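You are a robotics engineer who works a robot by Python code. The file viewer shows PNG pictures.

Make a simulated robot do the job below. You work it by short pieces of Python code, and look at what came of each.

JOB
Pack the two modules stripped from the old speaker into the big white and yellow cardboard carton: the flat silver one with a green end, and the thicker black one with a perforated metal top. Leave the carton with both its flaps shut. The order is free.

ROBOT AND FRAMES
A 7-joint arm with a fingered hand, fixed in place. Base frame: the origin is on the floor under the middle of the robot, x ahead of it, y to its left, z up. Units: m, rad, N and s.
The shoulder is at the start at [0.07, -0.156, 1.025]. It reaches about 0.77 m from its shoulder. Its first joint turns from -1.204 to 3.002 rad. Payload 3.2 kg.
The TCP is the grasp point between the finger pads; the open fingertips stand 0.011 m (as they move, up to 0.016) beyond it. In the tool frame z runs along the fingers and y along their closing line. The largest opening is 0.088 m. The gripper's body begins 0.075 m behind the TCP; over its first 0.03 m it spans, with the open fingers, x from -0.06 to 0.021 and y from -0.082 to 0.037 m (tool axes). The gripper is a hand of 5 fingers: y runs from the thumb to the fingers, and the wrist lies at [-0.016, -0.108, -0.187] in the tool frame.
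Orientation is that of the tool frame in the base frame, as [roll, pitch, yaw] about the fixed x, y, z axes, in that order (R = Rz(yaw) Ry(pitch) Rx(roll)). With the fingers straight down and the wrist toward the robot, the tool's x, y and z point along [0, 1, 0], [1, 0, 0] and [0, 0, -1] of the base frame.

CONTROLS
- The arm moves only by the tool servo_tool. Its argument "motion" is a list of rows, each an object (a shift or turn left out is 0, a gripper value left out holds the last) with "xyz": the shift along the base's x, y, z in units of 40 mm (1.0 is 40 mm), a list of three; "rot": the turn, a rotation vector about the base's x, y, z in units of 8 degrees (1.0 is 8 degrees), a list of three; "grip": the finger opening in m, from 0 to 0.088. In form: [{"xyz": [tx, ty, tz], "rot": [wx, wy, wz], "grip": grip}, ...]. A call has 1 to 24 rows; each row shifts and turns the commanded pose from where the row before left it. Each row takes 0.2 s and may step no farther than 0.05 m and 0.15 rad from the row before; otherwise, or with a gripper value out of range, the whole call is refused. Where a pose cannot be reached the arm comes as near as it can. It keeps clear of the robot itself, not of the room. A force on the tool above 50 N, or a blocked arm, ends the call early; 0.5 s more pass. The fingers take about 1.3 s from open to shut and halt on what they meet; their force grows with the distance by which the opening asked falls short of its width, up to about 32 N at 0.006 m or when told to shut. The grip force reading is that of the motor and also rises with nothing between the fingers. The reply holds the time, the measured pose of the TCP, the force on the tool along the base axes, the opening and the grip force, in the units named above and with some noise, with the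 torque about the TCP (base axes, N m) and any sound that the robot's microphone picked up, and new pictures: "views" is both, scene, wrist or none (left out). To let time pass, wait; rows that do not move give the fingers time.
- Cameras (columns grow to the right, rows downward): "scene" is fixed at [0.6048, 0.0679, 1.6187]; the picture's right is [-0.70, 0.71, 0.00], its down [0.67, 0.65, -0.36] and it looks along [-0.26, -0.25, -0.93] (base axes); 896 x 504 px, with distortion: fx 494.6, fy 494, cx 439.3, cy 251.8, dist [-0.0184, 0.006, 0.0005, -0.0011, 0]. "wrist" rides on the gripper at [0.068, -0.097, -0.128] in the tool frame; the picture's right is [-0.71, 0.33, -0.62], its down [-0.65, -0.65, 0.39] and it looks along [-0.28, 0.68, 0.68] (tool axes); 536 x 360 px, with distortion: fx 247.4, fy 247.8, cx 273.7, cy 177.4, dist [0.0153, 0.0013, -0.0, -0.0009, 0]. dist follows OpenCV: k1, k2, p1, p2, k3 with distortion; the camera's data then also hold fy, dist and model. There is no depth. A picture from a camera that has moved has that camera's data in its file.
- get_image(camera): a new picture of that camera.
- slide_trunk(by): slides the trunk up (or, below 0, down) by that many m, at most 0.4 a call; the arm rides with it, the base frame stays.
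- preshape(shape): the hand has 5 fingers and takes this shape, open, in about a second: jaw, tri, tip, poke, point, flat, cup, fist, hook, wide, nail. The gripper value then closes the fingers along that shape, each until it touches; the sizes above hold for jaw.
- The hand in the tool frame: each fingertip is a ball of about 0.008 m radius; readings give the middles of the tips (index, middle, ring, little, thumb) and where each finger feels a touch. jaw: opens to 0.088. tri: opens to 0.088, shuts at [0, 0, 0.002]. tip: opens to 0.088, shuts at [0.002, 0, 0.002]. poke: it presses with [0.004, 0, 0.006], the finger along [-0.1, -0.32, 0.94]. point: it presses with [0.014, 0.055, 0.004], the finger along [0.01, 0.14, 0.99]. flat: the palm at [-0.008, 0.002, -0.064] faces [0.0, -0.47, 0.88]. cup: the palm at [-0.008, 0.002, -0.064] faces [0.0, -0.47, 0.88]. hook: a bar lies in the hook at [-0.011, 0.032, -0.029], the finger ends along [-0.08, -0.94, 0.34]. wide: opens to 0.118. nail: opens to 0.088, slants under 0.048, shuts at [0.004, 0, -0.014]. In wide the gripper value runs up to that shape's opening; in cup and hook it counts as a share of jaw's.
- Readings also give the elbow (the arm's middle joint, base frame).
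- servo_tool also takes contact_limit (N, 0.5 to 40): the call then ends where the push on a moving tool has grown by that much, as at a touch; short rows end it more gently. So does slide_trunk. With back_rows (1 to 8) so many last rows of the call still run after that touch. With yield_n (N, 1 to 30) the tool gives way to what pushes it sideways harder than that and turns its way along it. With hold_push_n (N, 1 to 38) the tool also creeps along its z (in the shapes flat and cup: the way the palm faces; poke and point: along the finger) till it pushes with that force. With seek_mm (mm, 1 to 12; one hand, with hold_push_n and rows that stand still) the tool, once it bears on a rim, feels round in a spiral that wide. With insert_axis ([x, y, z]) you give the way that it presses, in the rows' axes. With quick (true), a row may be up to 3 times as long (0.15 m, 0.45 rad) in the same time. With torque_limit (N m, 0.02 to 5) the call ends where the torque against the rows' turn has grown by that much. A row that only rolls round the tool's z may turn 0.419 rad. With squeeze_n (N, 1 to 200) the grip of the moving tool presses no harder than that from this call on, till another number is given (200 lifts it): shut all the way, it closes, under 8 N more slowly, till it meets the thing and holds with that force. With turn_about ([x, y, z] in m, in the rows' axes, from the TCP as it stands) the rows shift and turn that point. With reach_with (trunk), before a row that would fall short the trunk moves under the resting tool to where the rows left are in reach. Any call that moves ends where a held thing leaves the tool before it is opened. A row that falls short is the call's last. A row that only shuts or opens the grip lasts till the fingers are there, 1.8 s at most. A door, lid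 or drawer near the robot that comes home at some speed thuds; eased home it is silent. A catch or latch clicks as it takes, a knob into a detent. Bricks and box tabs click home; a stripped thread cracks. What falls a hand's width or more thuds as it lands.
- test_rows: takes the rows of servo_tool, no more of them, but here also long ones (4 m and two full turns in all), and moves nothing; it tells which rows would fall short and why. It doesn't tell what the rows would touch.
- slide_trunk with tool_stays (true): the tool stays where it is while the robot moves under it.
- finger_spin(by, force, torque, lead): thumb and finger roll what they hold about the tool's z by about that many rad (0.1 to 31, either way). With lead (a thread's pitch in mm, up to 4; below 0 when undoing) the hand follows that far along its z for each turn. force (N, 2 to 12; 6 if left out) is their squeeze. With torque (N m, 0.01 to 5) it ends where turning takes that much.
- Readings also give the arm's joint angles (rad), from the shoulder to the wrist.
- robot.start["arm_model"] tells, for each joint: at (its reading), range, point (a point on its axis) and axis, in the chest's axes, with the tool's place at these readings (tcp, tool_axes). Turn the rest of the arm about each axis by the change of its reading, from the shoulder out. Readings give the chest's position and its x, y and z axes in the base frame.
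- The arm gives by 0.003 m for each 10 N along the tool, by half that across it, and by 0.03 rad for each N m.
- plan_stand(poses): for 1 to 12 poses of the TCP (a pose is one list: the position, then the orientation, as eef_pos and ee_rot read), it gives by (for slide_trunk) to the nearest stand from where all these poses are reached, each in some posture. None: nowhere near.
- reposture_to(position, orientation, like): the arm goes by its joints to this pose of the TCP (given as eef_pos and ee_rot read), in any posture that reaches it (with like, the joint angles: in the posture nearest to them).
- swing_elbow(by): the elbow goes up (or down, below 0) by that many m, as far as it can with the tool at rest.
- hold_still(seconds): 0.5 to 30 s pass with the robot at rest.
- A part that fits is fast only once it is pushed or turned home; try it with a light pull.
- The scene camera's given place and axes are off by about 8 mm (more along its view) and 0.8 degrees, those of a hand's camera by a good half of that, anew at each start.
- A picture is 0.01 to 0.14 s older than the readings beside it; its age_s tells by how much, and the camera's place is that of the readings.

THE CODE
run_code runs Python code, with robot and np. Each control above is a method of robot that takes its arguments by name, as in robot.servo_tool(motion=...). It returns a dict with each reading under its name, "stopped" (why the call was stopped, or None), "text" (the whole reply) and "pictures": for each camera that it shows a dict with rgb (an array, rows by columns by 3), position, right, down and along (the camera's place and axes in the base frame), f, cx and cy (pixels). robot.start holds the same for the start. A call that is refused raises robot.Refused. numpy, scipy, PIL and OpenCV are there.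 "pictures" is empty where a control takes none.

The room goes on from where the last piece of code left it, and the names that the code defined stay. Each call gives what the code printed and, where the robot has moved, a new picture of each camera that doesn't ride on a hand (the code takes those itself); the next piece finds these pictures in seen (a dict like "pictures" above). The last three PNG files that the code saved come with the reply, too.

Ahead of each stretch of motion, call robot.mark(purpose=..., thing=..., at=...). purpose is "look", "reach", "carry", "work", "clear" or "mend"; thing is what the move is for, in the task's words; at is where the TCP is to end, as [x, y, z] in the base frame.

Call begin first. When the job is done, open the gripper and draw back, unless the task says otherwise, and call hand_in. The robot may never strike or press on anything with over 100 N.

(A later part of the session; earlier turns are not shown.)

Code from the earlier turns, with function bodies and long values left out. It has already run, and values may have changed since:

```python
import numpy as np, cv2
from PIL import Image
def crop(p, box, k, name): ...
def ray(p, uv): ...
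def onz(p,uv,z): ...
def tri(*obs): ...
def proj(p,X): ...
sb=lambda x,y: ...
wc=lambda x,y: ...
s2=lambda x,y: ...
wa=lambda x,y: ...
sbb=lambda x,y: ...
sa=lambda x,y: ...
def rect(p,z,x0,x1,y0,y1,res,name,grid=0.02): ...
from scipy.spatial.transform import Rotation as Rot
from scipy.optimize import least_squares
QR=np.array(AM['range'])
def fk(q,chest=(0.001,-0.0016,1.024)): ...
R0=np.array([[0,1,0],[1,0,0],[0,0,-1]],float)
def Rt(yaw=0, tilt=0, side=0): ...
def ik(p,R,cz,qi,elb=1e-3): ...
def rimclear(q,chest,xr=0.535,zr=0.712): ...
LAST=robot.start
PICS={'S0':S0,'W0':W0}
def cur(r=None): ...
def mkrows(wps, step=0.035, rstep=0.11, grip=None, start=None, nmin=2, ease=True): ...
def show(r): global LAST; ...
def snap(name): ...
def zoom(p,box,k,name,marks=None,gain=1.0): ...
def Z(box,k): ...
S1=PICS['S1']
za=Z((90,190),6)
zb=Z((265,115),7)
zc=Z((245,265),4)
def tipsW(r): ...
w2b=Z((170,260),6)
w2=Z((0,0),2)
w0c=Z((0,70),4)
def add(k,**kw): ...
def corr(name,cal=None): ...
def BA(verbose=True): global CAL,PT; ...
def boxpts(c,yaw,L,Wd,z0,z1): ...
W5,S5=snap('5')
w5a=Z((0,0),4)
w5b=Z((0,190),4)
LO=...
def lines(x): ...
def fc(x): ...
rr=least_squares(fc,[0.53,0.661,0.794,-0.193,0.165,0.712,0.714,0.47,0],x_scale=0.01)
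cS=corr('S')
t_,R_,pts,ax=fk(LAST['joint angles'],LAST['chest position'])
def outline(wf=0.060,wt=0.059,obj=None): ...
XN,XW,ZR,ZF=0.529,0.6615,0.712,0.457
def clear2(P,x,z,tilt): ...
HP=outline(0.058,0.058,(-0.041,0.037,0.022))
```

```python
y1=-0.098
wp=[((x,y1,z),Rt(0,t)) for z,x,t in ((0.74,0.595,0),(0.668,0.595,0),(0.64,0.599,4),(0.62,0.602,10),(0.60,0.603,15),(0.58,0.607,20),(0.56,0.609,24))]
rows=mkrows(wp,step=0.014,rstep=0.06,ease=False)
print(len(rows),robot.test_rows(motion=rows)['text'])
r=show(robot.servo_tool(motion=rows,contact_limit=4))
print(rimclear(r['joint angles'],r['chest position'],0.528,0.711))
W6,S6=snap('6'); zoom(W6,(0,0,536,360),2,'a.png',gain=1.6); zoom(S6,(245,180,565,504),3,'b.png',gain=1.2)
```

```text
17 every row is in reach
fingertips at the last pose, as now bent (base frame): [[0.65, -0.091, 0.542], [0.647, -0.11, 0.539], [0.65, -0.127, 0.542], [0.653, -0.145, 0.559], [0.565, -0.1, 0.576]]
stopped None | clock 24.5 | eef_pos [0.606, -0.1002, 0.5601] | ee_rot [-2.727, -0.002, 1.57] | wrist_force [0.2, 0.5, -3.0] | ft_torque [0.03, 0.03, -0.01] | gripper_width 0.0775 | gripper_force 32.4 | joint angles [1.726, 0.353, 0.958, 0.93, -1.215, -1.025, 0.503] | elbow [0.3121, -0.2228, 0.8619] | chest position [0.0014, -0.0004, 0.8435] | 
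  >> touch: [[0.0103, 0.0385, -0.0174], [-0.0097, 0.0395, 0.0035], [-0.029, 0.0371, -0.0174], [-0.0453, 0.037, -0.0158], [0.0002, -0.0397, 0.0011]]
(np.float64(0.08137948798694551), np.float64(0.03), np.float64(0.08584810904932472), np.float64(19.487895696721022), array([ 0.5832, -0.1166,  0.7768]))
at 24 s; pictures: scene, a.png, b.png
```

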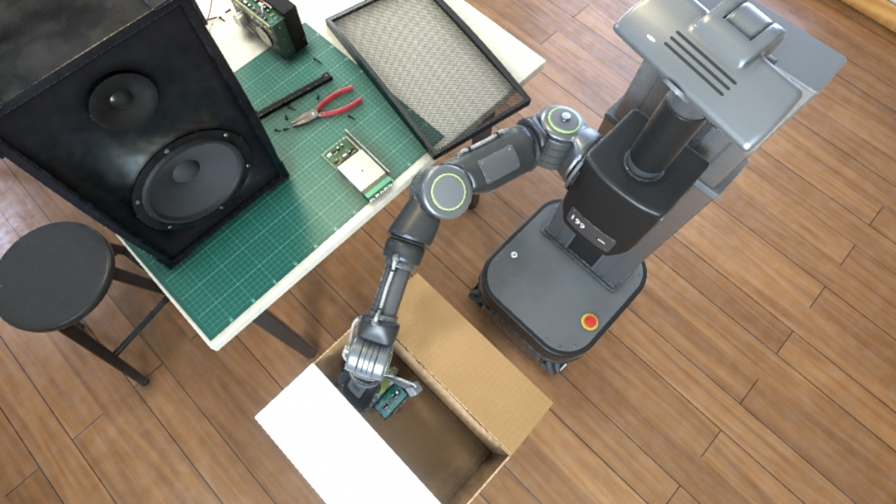

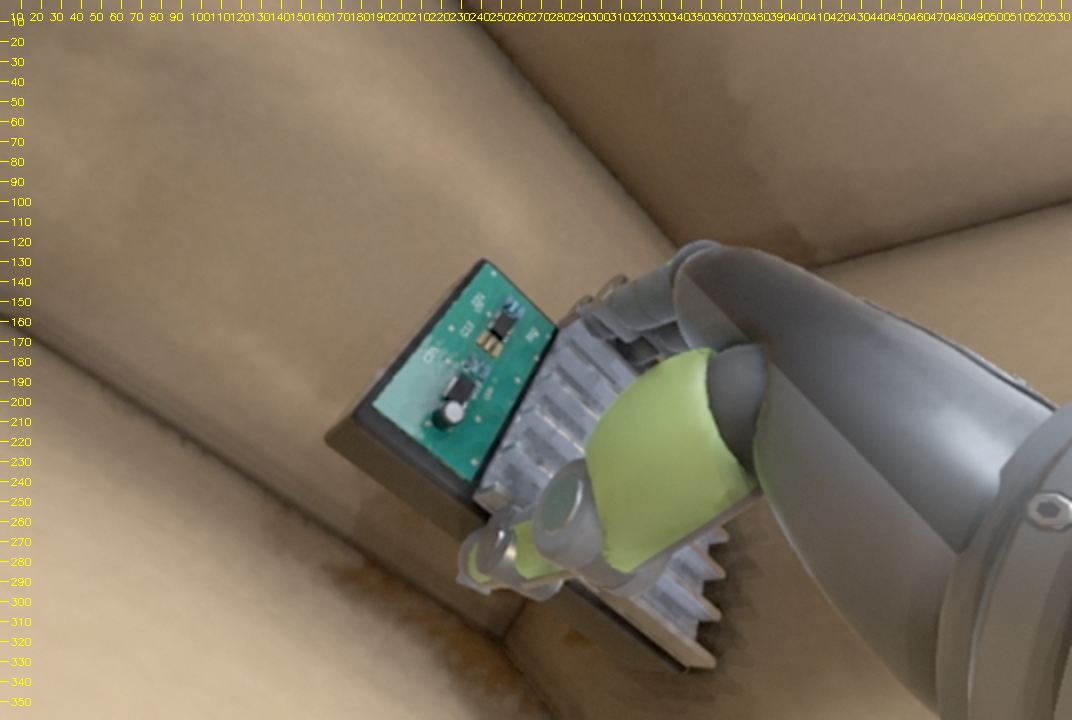

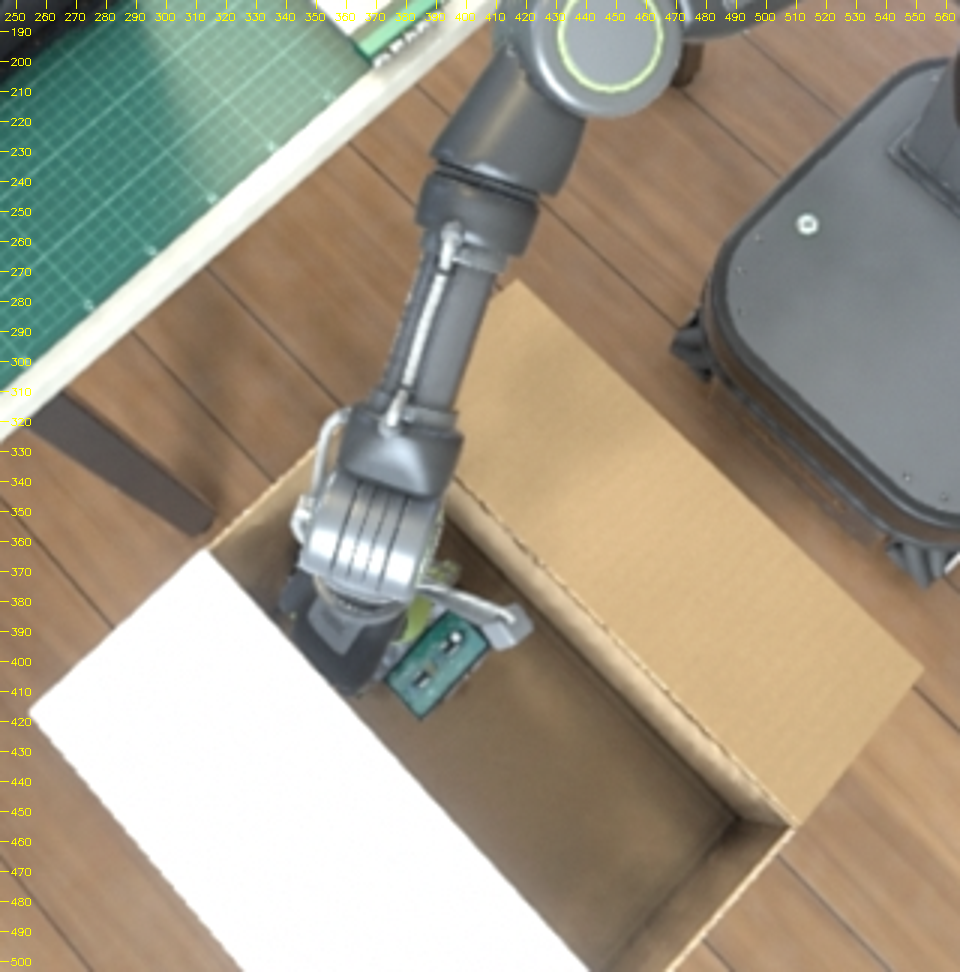

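```python
PICS['W6']=W6
LO['fl_near']+= [('W6',w2(0,314)),('W6',w2(185,438)),('W6',w2(503,638))]
LO['fl_right']+= [('W6',w2(503,638))]
LO['fl_far']+= [('W6',w2(457,0)),('W6',w2(672,245))]
rr=least_squares(fc,rr.x,x_scale=0.01); print(rr.x,(rr.fun*1000).round(1))
p,R=cur(); q,e=ik(p,R,0.8435,np.array(LAST['joint angles'])); print(q.round(2),fk(q,LAST['chest position'])[2][3])
up=fk(q,LAST['chest position'])[2][3][2]-LAST['elbow'][2]
r=show(robot.swing_elbow(by=float(up)))
print(r['text'][:300])
print(rimclear(r['joint angles'],r['chest position'],0.528,0.711))
```

```text
[ 0.529   0.6614  0.7958 -0.1947  0.1649  0.709   0.7122  0.4558 -0.0025] [ 0.2  0.8  1.3 -1.2 -1.2 -0.1  0.5 -0.2  0.1 -0.7 -0.3  1.   1.   2.6
  1.2  2.9  0.2 -2.1  0.4  1.2  0.3  0.1  0.7 -0.8 -1.   0.6  1.3 -0.4
 -0.5  0.5 -0.8  1.3  0.6 -3.5  1.2  1.2  0.8  1.3 -0.9 -0.9 -0.6 -0.1
  0.4 -1.2 -0.5  0.1 -1.5 -2.9 -0.2  1.1 -2.7]
[ 1.95 -0.07  0.03  0.93 -0.02 -0.79  0.09] [ 0.3115 -0.1366  0.9091]
stopped None | clock 26.0 | eef_pos [0.6083, -0.1009, 0.5606] | ee_rot [-2.729, -0.003, 1.568] | wrist_force [0.2, -0.6, -3.3] | ft_torque [0.05, -0.01, 0.0] | gripper_width 0.0777 | gripper_force 32.0 | joint angles [1.93, 0.056, 0.26, 0.922, -0.368, -0.815, 0.239] | elbow [0.3125, -0.1648, 0.9052] | chest position [0.0014, -0.0004, 0.8439] | 
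  >> touch: [[0.0107, 0.0381, -0.0168], [-0.0101, 0.0404, 0.0039], [-0.0291, 0.0375, -0.0173], [-0.0461, 0.0373, -0.0169], [0.0, -0.0403, 0.0008]]
clock: 26.0
eef_pos: [0.6083, -0.1009, 0.5606]
ee_rot: [-2.729, -0.003, 1.568]
wrist_force: [0.2, -0.6, -3.3]
ft_torque: [0.05, -0.01, 0.0]
gripper_width: 0.0777
gripper_force: 32.0
shape: jaw
fingertips: [[0.0086, 0.0477, -0.0014], [-0.0096, 0.0456, 0.0037], [-0.0278, 0.0496, -0.0001], [-0.0462, 0.
(np.float64(0.08534610591206193), np.float64(0.014), np.float64(0.0865193121151421), np.float64(30.29367986258765), array([ 0.5839, -0.1159,  0.777 ]))
at 26 s; pictures: scene
```

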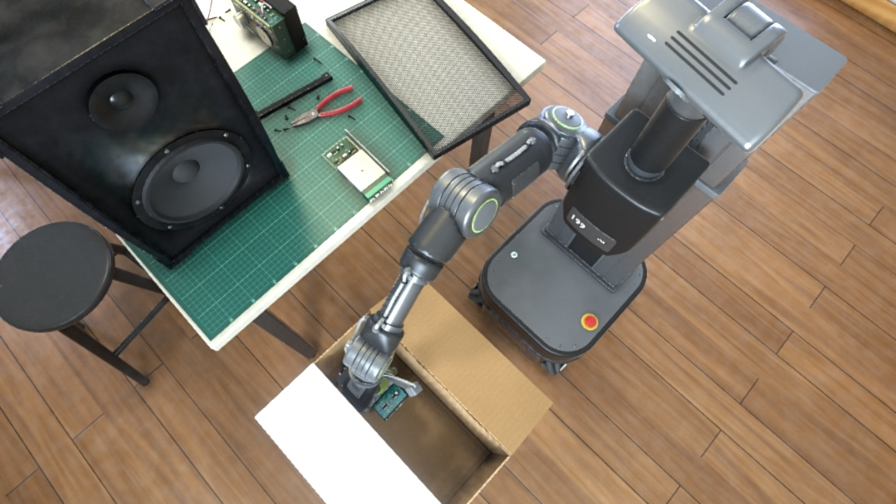

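```python
r=show(robot.servo_tool(motion=mkrows([((0.613,-0.099,0.52),Rt(0,27))],step=0.012,ease=False),contact_limit=3))
print(rimclear(r['joint angles'],r['chest position'],0.528,0.711), fk(r['joint angles'],r['chest position'])[0])
W7,S7=snap('7'); zoom(S7,(330,260,450,430),6,'b.png',gain=1.2)
```

```text
stopped None | clock 28.1 | eef_pos [0.6142, -0.0988, 0.519] | ee_rot [-2.672, 0.005, 1.57] | wrist_force [-0.2, 0.3, -3.7] | ft_torque [0.09, -0.02, -0.03] | gripper_width 0.0778 | gripper_force 32.2 | joint angles [1.693, 0.014, 0.278, 0.609, -0.351, -0.935, 0.185] | elbow [0.3195, -0.1518, 0.8479] | chest position [0.0014, -0.0002, 0.8439] | 
  >> touch: [[0.0094, 0.0382, -0.0165], [-0.011, 0.0402, 0.004], [-0.029, 0.0374, -0.0174], [-0.0444, 0.0369, -0.0175], [-0.0005, -0.0401, 0.0007]]
(np.float64(0.05639988661244585), np.float64(0.054), np.float64(0.07774406588684855), np.float64(26.445740211846797), array([ 0.6012, -0.1134,  0.7373])) [ 0.6131 -0.0981  0.5219]
at 28 s; pictures: scene, b.png
```

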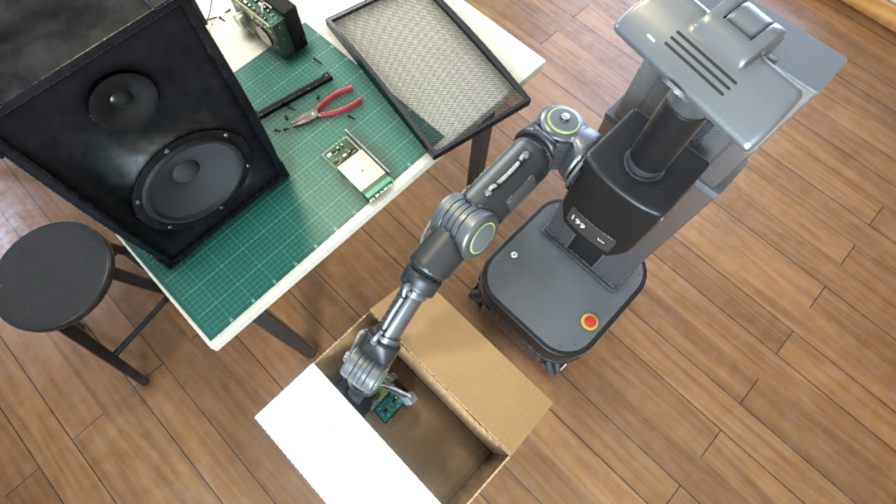

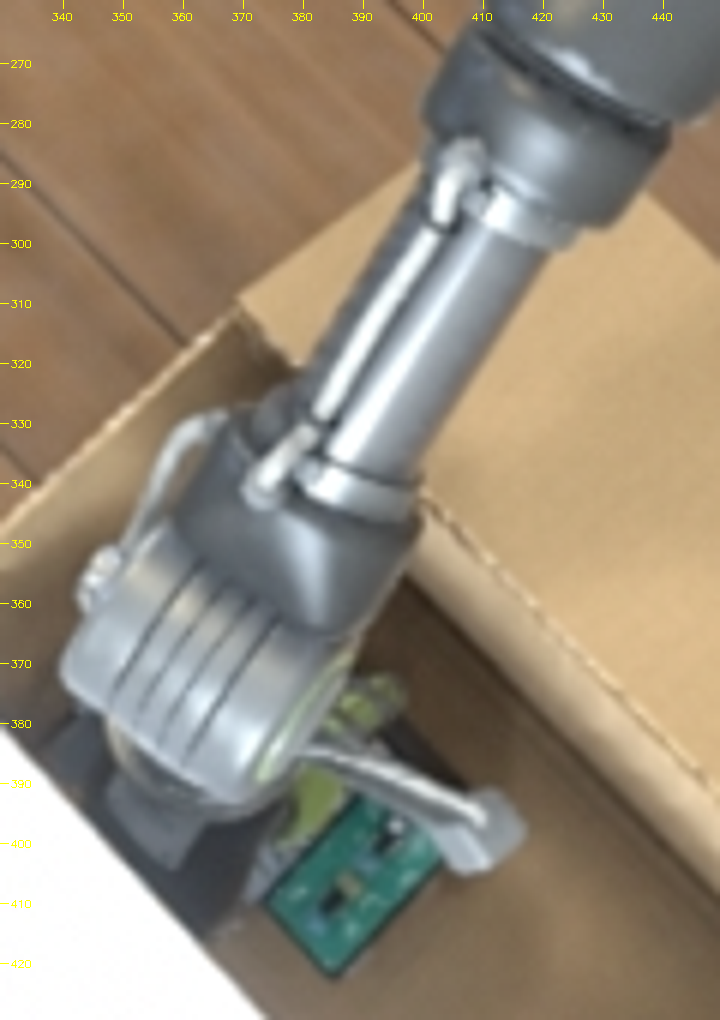

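```python
r=show(robot.servo_tool(motion=mkrows([((0.611,-0.099,0.501),Rt(0,28))],step=0.006,ease=False),contact_limit=2))
print(rimclear(r['joint angles'],r['chest position'],0.528,0.711), fk(r['joint angles'],r['chest position'])[0])
W8,S8=snap('8'); zoom(S8,(330,260,450,430),6,'b.png',gain=1.2); zoom(W8,(0,0,536,360),2,'a.png',gain=1.6)
def corners(S): 
    out=[]
    g0=cv2.cvtColor(S1['rgb'],cv2.COLOR_RGB2GRAY).astype(np.float32); g=cv2.cvtColor(S['rgb'],cv2.COLOR_RGB2GRAY).astype(np.float32)
    for (u,v) in ((254,417),(313,362),(510,454),(552,402)):
        a=g0[v-12:v+12,u-12:u+12]; b=g[v-20:v+20,u-20:u+20]
        a=cv2.resize(a,None,fx=4,fy=4,interpolation=cv2.INTER_CUBIC); b=cv2.resize(b,None,fx=4,fy=4,interpolation=cv2.INTER_CUBIC)
        m=cv2.matchTemplate(b,a,cv2.TM_CCOEFF_NORMED); _,mx,_,l=cv2.minMaxLoc(m); out.append((l[0]/4-8,l[1]/4-8,round(mx,2)))
    return out
print('carton corner shifts px',corners(S8))
```

```text
stopped None | clock 29.4 | eef_pos [0.6082, -0.098, 0.5007] | ee_rot [-2.643, 0.0, 1.571] | wrist_force [0.5, -0.3, -3.8] | ft_torque [0.03, -0.04, -0.04] | gripper_width 0.0783 | gripper_force 31.7 | joint angles [1.6, 0.002, 0.284, 0.494, -0.34, -0.981, 0.161] | elbow [0.3184, -0.1469, 0.8238] | chest position [0.0016, -0.0003, 0.8439] | 
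  >> touch: [[0.011, 0.0371, -0.0174], [-0.0101, 0.0403, 0.0039], [-0.0284, 0.0383, -0.0171], [-0.0467, 0.0374, -0.0155], [0.0001, -0.0399, 0.0006]]
(np.float64(0.039956666618320695), np.float64(0.064), np.float64(0.07558303388179088), np.float64(25.394098399701427), array([ 0.6031, -0.1151,  0.7193])) [ 0.6088 -0.0988  0.5037]
carton corner shifts px [(0.0, 0.0, 1.0), (0.0, 0.0, 1.0), (0.0, 0.0, 1.0), (0.0, 0.0, 1.0)]
at 29 s; pictures: scene, b.png, a.png
```

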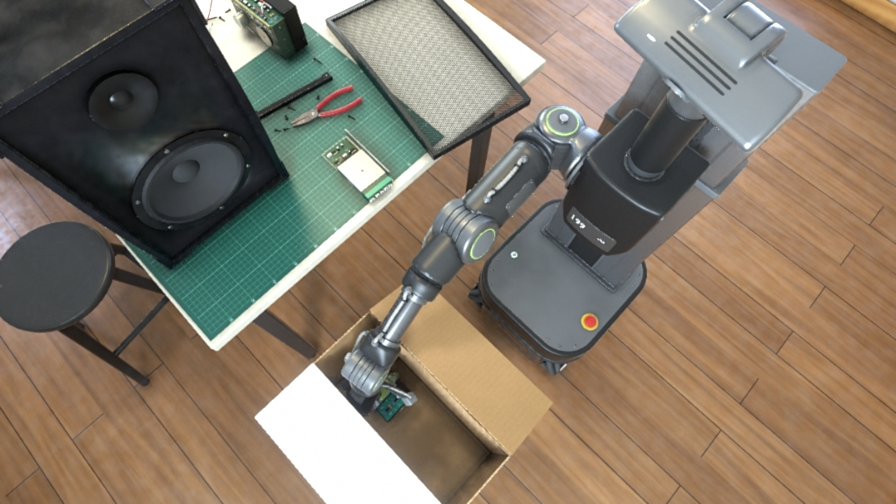

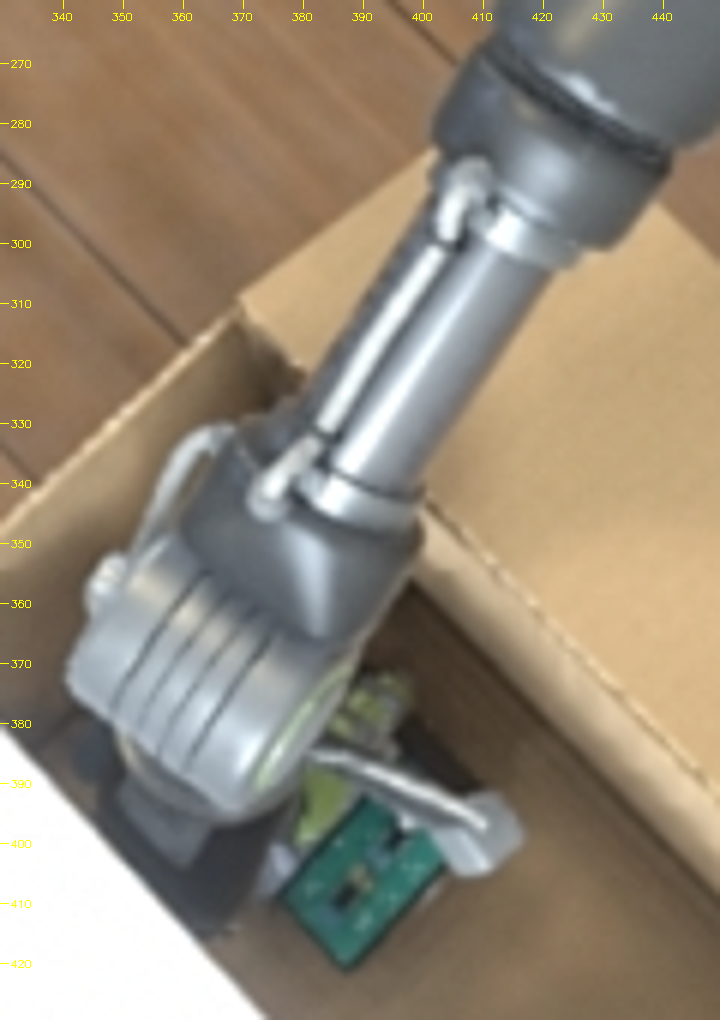

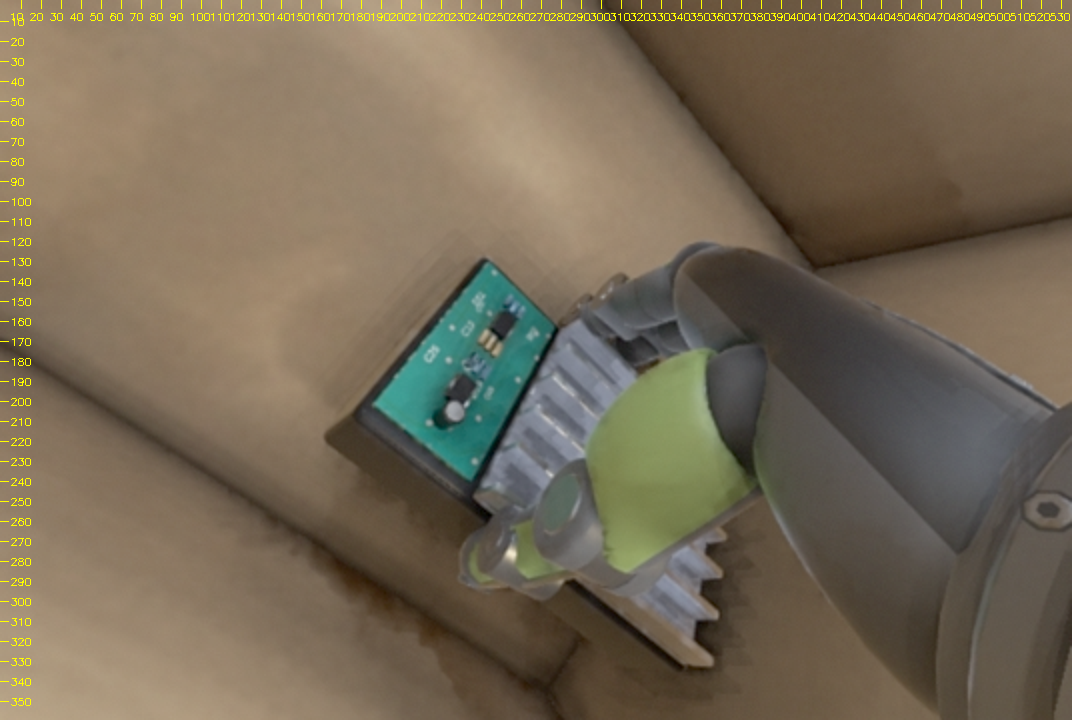

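```python
robot.mark(purpose='clear',thing='black module with the perforated metal top',at=[0.595,-0.098,0.76])
r=show(robot.servo_tool(motion=[{'grip':0.088}])); print(r['text'])
W9,S9=snap('9'); zoom(S9,(330,260,450,430),6,'b.png',gain=1.2); zoom(W9,(0,0,536,360),2,'a.png',gain=1.6); print(corners(S9))
```

```text
stopped None | clock 30.6 | eef_pos [0.6082, -0.0976, 0.5008] | ee_rot [-2.645, 0.0, 1.571] | wrist_force [-0.1, 0.2, -0.8] | ft_torque [-0.02, 0.01, 0.02] | gripper_width 0.0863 | gripper_force 0.0 | joint angles [1.595, -0.002, 0.284, 0.485, -0.342, -0.984, 0.161] | elbow [0.3217, -0.1467, 0.824] | chest position [0.001, -0.0002, 0.8439] | 
clock: 30.6
eef_pos: [0.6082, -0.0976, 0.5008]
ee_rot: [-2.645, 0.0, 1.571]
wrist_force: [-0.1, 0.2, -0.8]
mean force: [0.3, -0.05, -1.4]
ft_torque: [-0.02, 0.01, 0.02]
gripper_width: 0.0863
gripper_force: 0.0
shape: jaw
fingertips: [[0.0092, 0.048, -0.0003], [-0.0095, 0.051, 0.0038], [-0.0276, 0.0518, -0.0006], [-0.0464, 0.0471, -0.0202], [0.0, -0.0528, 0.002]]
joint angles: [1.595, -0.002, 0.284, 0.485, -0.342, -0.984, 0.161]
elbow: [0.3217, -0.1467, 0.824]
joints allow a turn about the tool's z of: [0.349, -0.175]
trunk travel left (down, up): [-0.47, 0.37]
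chest position: [0.001, -0.0002, 0.8439]
chest axes: [[1.0, 0.0, -0.0013], [0.0, 1.0, 0.0008], [0.0013, -0.0008, 1.0]]
[(0.0, 0.0, 1.0), (0.0, 0.0, 1.0), (0.0, 0.0, 1.0), (0.0, 0.0, 1.0)]
at 31 s; pictures: scene, b.png, a.png
```

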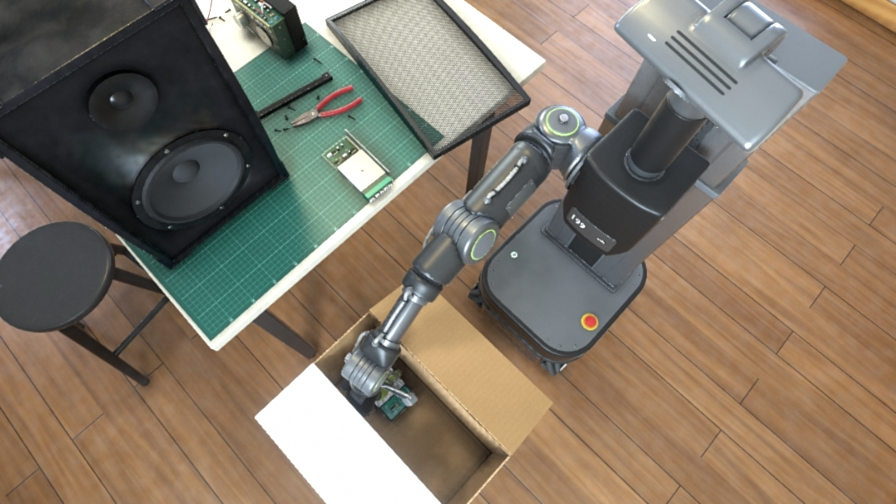

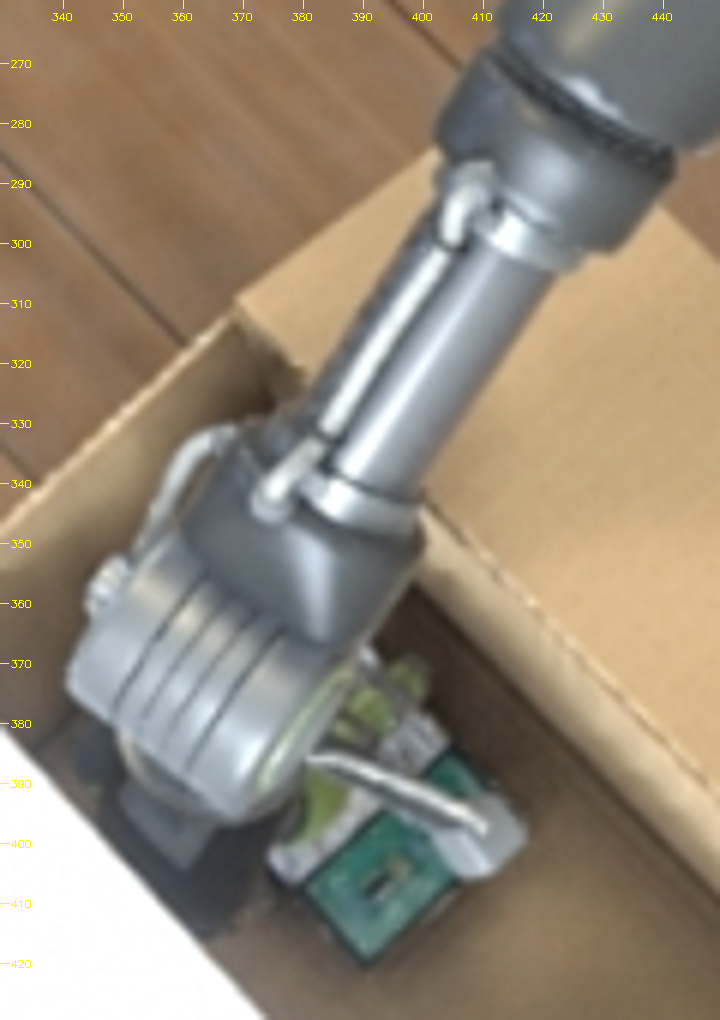

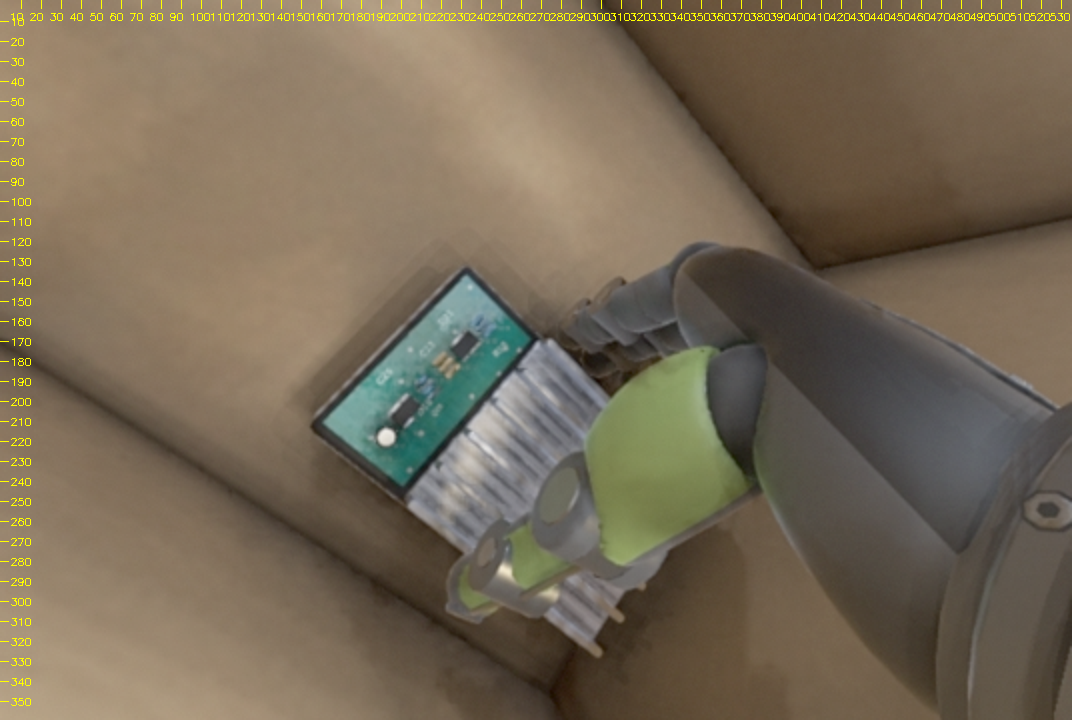

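```python
cW9=corr('W9'); cW2=corr('W2'); cW1=corr('W1'); cS=corr('S')
for z in (0.480,0.483,0.486):
    a,b=onz(cW9,w2(467,266),z),onz(cW9,w2(311,429),z); print('black end',z,a,b,np.linalg.norm(a-b))
zs=0.760
print('shield',[onz(cS,zb(*q),zs)[:2] for q in ((506,367),(676,539),(846,403),(672,240))])
print('shield W2',[onz(cW2,w2b(*q),zs)[:2] for q in ((793,195),(530,527),(991,503))])
print('shield W1',[onz(cW1,za(*q),zs)[:2] for q in ((790,659),(532,887),(911,877))])
print('shield foot W2',[onz(cW2,w2b(*q),0.7432)[:2] for q in ((463,520),(600,358),(385,599))])
print('wall',[onz(cS,zb(*q),0.768)[:2] for q in ((558,100),(564,97),(874,398),(868,402))],[onz(cW2,w2b(*q),0.768)[:2] for q in ((1140,299),(1151,299),(991,599),(1005,599))])
print('pcb',[onz(cS,zb(*q),0.746)[:2] for q in ((397,275),(570,147))], 'green',[onz(cS,zb(*q),0.76)[:2] for q in ((716,587),(889,449))])
rect(cS,0.760,0.26,0.43,-0.54,-0.30,0.00025,'a.png')
```

```text
black end 0.48 [ 0.6403 -0.0417  0.48  ] [ 0.5624 -0.0394  0.48  ] 0.07793071231815647
black end 0.483 [ 0.6393 -0.0416  0.483 ] [ 0.5627 -0.0392  0.483 ] 0.07664471821451894
black end 0.486 [ 0.6384 -0.0414  0.486 ] [ 0.563  -0.0391  0.486 ] 0.07535872411088153
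shield [array([ 0.376 , -0.4424]), array([ 0.3791, -0.3668]), array([ 0.316, -0.365]), array([ 0.3143, -0.4404])]
shield W2 [array([ 0.3771, -0.4383]), array([ 0.3797, -0.3677]), array([ 0.3132, -0.4411])]
shield W1 [array([ 0.3765, -0.4417]), array([ 0.3795, -0.3675]), array([ 0.3135, -0.4402])]
shield foot W2 [array([ 0.3796, -0.3676]), array([ 0.3782, -0.4001]), array([ 0.3815, -0.3528])]
wall [array([ 0.3083, -0.495 ]), array([ 0.3064, -0.4946]), array([ 0.312 , -0.3566]), array([ 0.3141, -0.3568])] [array([ 0.3094, -0.4937]), array([ 0.307 , -0.4966]), array([ 0.3123, -0.4241]), array([ 0.3099, -0.4266])]
pcb [array([ 0.3743, -0.497 ]), array([ 0.3092, -0.4944])] green [array([ 0.3814, -0.3477]), array([ 0.3176, -0.3455])]
at 31 s; pictures: a.png
```

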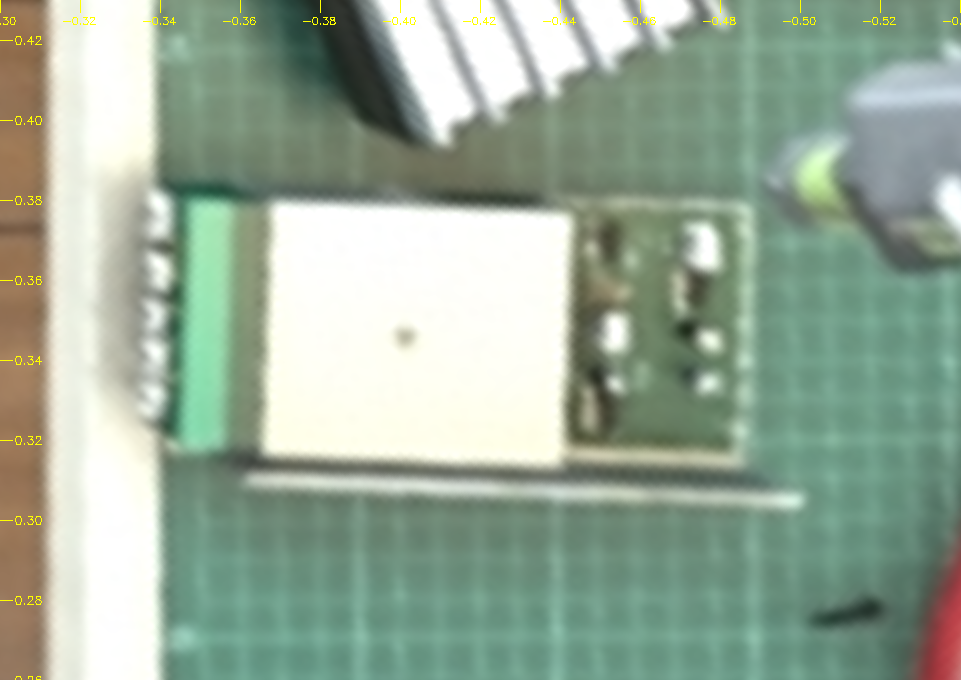

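```python
from scipy.optimize import minimize
def flatc(off=0.085,L=0.156,zb=0.015):
    return np.array([[x,y,z] for x in (-off,L-off) for y in (-0.035,0.034) for z in (zb,zb-0.017)])
def evalq(q,cz,off=0.085):
    t,R,pts,ax=fk(q,(0.001,-0.0005,cz)); C=t+flatc(off)@R.T
    rc=rimclear(q,(0.001,-0.0005,cz),0.528,0.711)
    cam=t+R@np.array([0.071,-0.104,-0.135]); th=t+R@np.array([0,-0.053,0.0]); thb=t+R@np.array([0,-0.058,-0.08])
    return t,R,C,rc,cam,th,thb
for clr in (0.038,0.034):
  for mode in ('com','corner'):
    def obj(x):
        t,R,C,rc,cam,th,thb=evalq(x[:7],x[7]); return 100*(C[:,2].mean() if mode=='com' else 0.5*C[:,2].mean()+0.5*C[2,2])
    def con(x):
        t,R,C,rc,cam,th,thb=evalq(x[:7],x[7])
        return 100*np.r_[rc[0]-clr,rc[2]-0.045,C[:,1]+0.030,0.15-C[:,1],C[:,0]-0.54,cam[0]-0.553,0.135-cam[1],th[0]-0.545,thb[0]-0.537,C[:,2]-0.456,0.2*(R[1,0]-0.88),0.2*(-R[2,2]-0.8),0.1*(0.15-abs(R[0,0]))]
    o=minimize(obj,np.array([1.65,-0.23,0.04,0.6,0.1,-0.8,0.2,0.83]),constraints={'type':'ineq','fun':con},bounds=[(a,b) for a,b in QR[:3]]+[(0.3,2.5)]+[(a,b) for a,b in QR[4:]]+[(0.7,0.9)],method='SLSQP',options={'maxiter':300})
    t,R,C,rc,cam,th,thb=evalq(o.x[:7],o.x[7])
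    print(clr,mode,o.success,o.x.round(2),'tcp',t,'eul(tilt,side,yaw)',Rot.from_matrix(R@R0.T).as_euler('yxz',degrees=True).round(1),'low',C[:,2].min().round(4),'com',C[:,2].mean().round(4),[np.round(v,3).tolist() for v in rc])
```

```text
0.038 com True [ 1.69 -0.28  0.17  0.52 -0.1  -0.99  0.4   0.82] tcp [0.5918 0.0545 0.5159] eul(tilt,side,yaw) [28.2  6.5 -3.5] low 0.4771 com 0.5096 [0.038, 0.044, 0.057, 22.866, [0.582, 0.014, 0.728]]
0.038 corner False [ 1.94  0.08 -0.14  1.06  0.45 -0.39 -0.06  0.83] tcp [ 0.6489 -0.1986  0.5332] eul(tilt,side,yaw) [  9.4  12.2 -20.5] low 0.4953 com 0.5255 [0.031, 0.012, 0.034, 39.561, [0.557, -0.227, 0.727]]
0.034 com True [ 1.69 -0.28  0.17  0.53 -0.1  -0.97  0.4   0.82] tcp [0.592  0.0546 0.5115] eul(tilt,side,yaw) [27.7  6.4 -3.4] low 0.473 com 0.5052 [0.034, 0.046, 0.055, 23.614, [0.581, 0.015, 0.724]]
0.034 corner True [ 1.69 -0.22  0.14  0.56  0.1  -0.95  0.34  0.82] tcp [0.5905 0.0519 0.5147] eul(tilt,side,yaw) [32.  14.5 -8.9] low 0.4637 com 0.5079 [0.034, 0.05, 0.06, 25.612, [0.587, -0.018, 0.719]]
at 31 s; pictures: none, as the robot has not moved
```

```python
def outrows(y,wps,gz=0.545,g=0.064,step=0.02):
    rows=mkrows(wps,step=step,rstep=0.07); z=cur()[0][2]
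    for row in rows:
        z+=row['xyz'][2]*0.04
        if z>gz: row['grip']=g
    return rows
wp=[((x,y1,z),Rt(0,t)) for z,x,t in ((0.53,0.612,27),(0.56,0.609,24),(0.58,0.607,20),(0.60,0.604,15),(0.62,0.603,10),(0.64,0.600,4),(0.668,0.596,0),(0.745,0.595,0))]
rows=outrows(y1,wp); print(len(rows),robot.test_rows(motion=rows)['text'][:60])
r=show(robot.servo_tool(motion=rows))
G2=np.array([0.3442,-0.411,0.7567]); RF=Rt(-2.2)
if r['stopped'] is None:
    rows=mkrows([((0.57,-0.125,0.79),Rt(0)),((0.38,-0.365,0.82),RF),(G2+[0,0,0.04],RF)],step=0.038,grip=0.086)
    for row in rows[:2]: row['grip']=0.064
    print(len(rows),robot.test_rows(motion=rows)['text'][:200])
    robot.mark(purpose='reach',thing='flat silver module with the green end',at=G2.tolist())
    r=show(robot.servo_tool(motion=rows))
W10,S10=snap('10'); zoom(W10,(0,0,536,360),2,'a.png',gain=1.3); zoom(S10,(245,265,565,504),3,'b.png',gain=1.2); print(corners(S10))
```

```text
15 every row is in reach
fingertips at the last pose, as now be
stopped None | clock 34.4 | eef_pos [0.5953, -0.1023, 0.7473] | ee_rot [3.14, -0.002, 1.572] | wrist_force [0.5, 0.1, -0.9] | ft_torque [0.02, 0.01, 0.01] | gripper_width 0.0645 | gripper_force 0.1 | joint angles [2.658, 0.054, 0.161, 1.59, -0.387, -0.454, 0.372] | elbow [0.2125, -0.1639, 1.0536] | chest position [0.0006, -0.0014, 0.8437] | 
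13 every row is in reach
fingertips at the last pose, as now bent (base frame): [[0.385, -0.4, 0.793], [0.385, -0.419, 0.792], [0.384, -0.437, 0.794], [0.38, -0.453, 0.81], [0.305, -0.406, 0.792]]
stopped stopped in row 10: the arm was blocked (forearm on something outside); the commanded pose is now the measured one | clock 38.1 | eef_pos [0.4298, -0.3008, 0.8272] | ee_rot [3.12, -0.002, 1.537] | wrist_force [-1.1, 0.7, 0.6] | ft_torque [0.02, -0.01, -0.01] | gripper_width 0.0856 | gripper_force 0.0 | joint angles [2.976, 1.674, 0.798, 2.051, -1.67, -1.576, 0.433] | elbow [0.0874, -0.4043, 0.8365] | chest position [-0.0005, -0.0013, 0.8442] | 
[(0.0, 0.0, 1.0), (0.0, 0.0, 1.0), (0.0, 0.0, 0.99), (0.0, 0.0, 0.99)]
at 38 s; hardest press of base, trunk or arm so far: 36 N; pictures: scene, a.png, b.png
```

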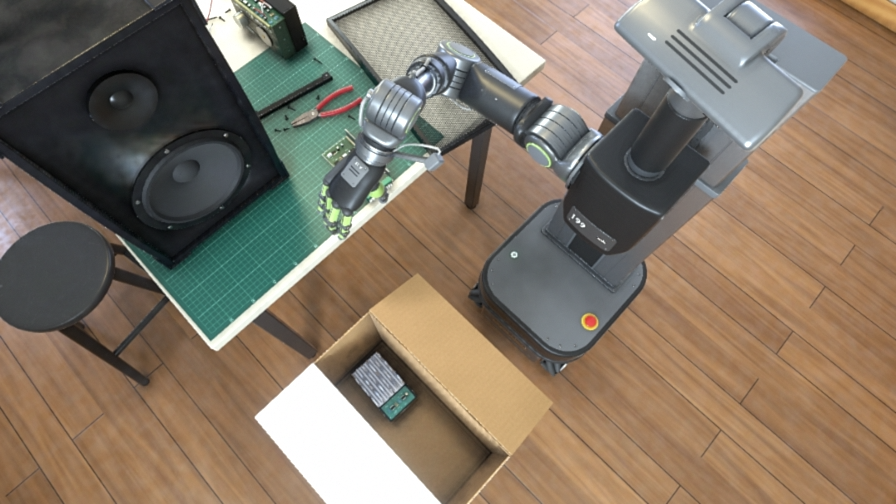

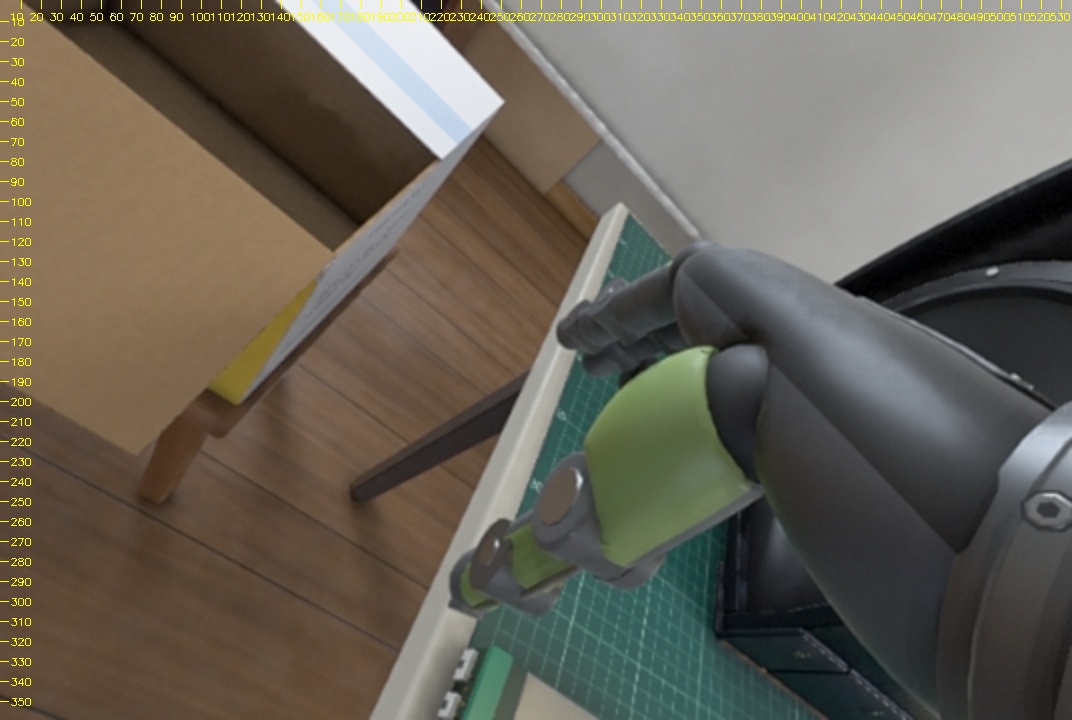

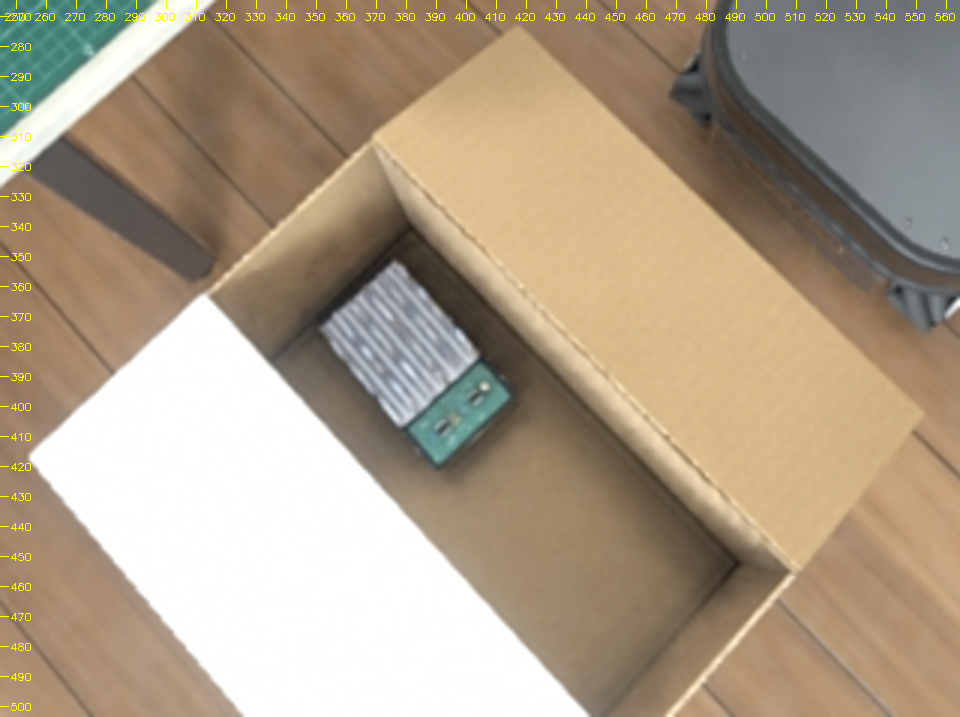

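```python
print(LAST['text'])
a=S9['rgb'][0:190,300:580]; b=S10['rgb'][0:190,300:580]
Image.fromarray(np.vstack([a,b])).resize((280*3,380*3),Image.BICUBIC).save('a.png')
d=np.abs(S10['rgb'].astype(int)-S9['rgb'].astype(int)).sum(2); Image.fromarray(np.clip(d*2,0,255).astype(np.uint8)).save('b.png')
def circle(p,R,cz,n=300,seed=0):
    rng=np.random.default_rng(seed); out=[]
    for j2 in np.arange(-0.3,2.0,0.2):
        for k in range(3):
            qi=np.array([2.4,j2,rng.uniform(-1.5,1.5),1.8,rng.uniform(-2.5,0.5),-1,rng.uniform(-1,2)])
            def f(q):
                t,Rr,pts,ax=fk(q,(0.001,-0.0016,cz)); return np.r_[t-p,0.2*Rot.from_matrix(Rr@R.T).as_rotvec(),0.1*(q[1]-j2)]
            r=least_squares(f,np.clip(qi,QR[:,0]+1e-3,QR[:,1]-1e-3),bounds=(QR[:,0],QR[:,1]),max_nfev=60)
            if np.linalg.norm(r.fun)<1e-3 and r.x[5]<0:
                out.append((r.x,fk(r.x,(0.001,-0.0016,cz))[2][3])); break
    return out
for cz in (0.845,0.95,1.02):
    for nm,p,R in (('here',cur()[0],cur()[1]),('pre',G2+[0,0,0.05],RF),('grasp',G2,RF)):
        print(cz,nm)
        for q,e in circle(p,R,cz): print('   ',q.round(2),e.round(3))
```

```text
clock: 38.1
eef_pos: [0.4298, -0.3008, 0.8272]
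ee_rot: [3.12, -0.002, 1.537]
wrist_force: [-1.1, 0.7, 0.6]
ft_torque: [0.02, -0.01, -0.01]
gripper_width: 0.0856
gripper_force: 0.0
shape: jaw
fingertips: [[0.0083, 0.047, 0.0001], [-0.0106, 0.0502, 0.003], [-0.0278, 0.0509, -0.001], [-0.0443, 0.0457, -0.0196], [0.0005, -0.0523, 0.0029]]
joint angles: [2.976, 1.674, 0.798, 2.051, -1.67, -1.576, 0.433]
elbow: [0.0874, -0.4043, 0.8365]
joints allow a turn about the tool's z of: [2.967, -2.094]
the forearm leant on something, up to 36 N
trunk travel left (down, up): [-0.469, 0.371]
chest position: [-0.0005, -0.0013, 0.8442]
chest axes: [[1.0, 0.0001, -0.0001], [-0.0001, 1.0, 0.0017], [0.0001, -0.0017, 1.0]]
hardest press of base, trunk or arm so far: 36 N
stops so far: 1
stopped in row 10: the arm was blocked (forearm on something outside); the commanded pose is now the measured one
0.845 here
    [ 1.23  1.7   2.45  2.05 -1.55 -1.42  0.43] [ 0.064 -0.405  0.871]
0.845 pre
    [ 2.97 -0.1  -1.12  2.    0.93 -1.   -1.51] [ 0.126 -0.157  1.089]
0.845 grasp
    [ 2.77 -0.1  -1.17  2.09  1.2  -1.02 -1.74] [ 0.17  -0.157  1.075]
0.95 here
    [ 2.8  -0.3  -0.74  2.22  1.44 -0.74 -1.6 ] [ 0.172 -0.101  1.172]
    [ 2.96 -0.1  -0.62  2.22  1.22 -0.53 -1.52] [ 0.137 -0.148  1.191]
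    [ 2.55  1.9   0.93  2.22 -1.88 -1.37  0.42] [ 0.051 -0.399  0.892]
0.95 pre
    [ 2.48 -0.1  -1.21  2.14  1.53 -1.14 -1.96] [ 0.232 -0.158  1.141]
    [ 2.89  0.1  -1.04  2.14  1.17 -0.76 -1.85] [ 0.144 -0.205  1.184]
0.95 grasp
    [ 2.17 -0.1  -1.23  2.16  1.82 -1.29 -2.07] [ 0.282 -0.158  1.084]
    [ 2.6   0.1  -1.06  2.16  1.53 -0.89 -2.11] [ 0.208 -0.205  1.153]
    [ 2.93  0.3  -0.99  2.16  1.22 -0.57 -2.02] [ 0.133 -0.252  1.173]
1.02 here
    [ 2.7  -0.1  -0.63  2.25  1.74 -0.59 -1.98] [ 0.197 -0.148  1.236]
    [ 2.84  0.1  -0.56  2.25  1.64 -0.39 -2.03] [ 0.167 -0.196  1.248]
    [ 2.96  0.3  -0.52  2.25  1.51 -0.19 -2.03] [ 0.137 -0.243  1.245]
    [ 2.09  1.9   1.08  2.25 -1.97 -1.08  0.47] [ 0.028 -0.4    0.981]
1.02 pre
    [ 2.06 -0.1  -1.22  2.15  1.92 -1.34 -2.09] [ 0.296 -0.158  1.129]
    [ 2.48  0.1  -1.05  2.15  1.66 -0.95 -2.18] [ 0.232 -0.205  1.205]
    [ 2.81  0.3  -0.98  2.15  1.4  -0.64 -2.16] [ 0.161 -0.252  1.233]
1.02 grasp
    [ 2.19  0.1  -1.02  2.11  1.92 -1.1  -2.27] [ 0.278 -0.205  1.15 ]
    [ 2.78  0.5  -0.92  2.11  1.54 -0.53 -2.4 ] [ 0.16  -0.295  1.208]
at 38 s; hardest press of base, trunk or arm so far: 36 N; pictures: a.png, b.png
```

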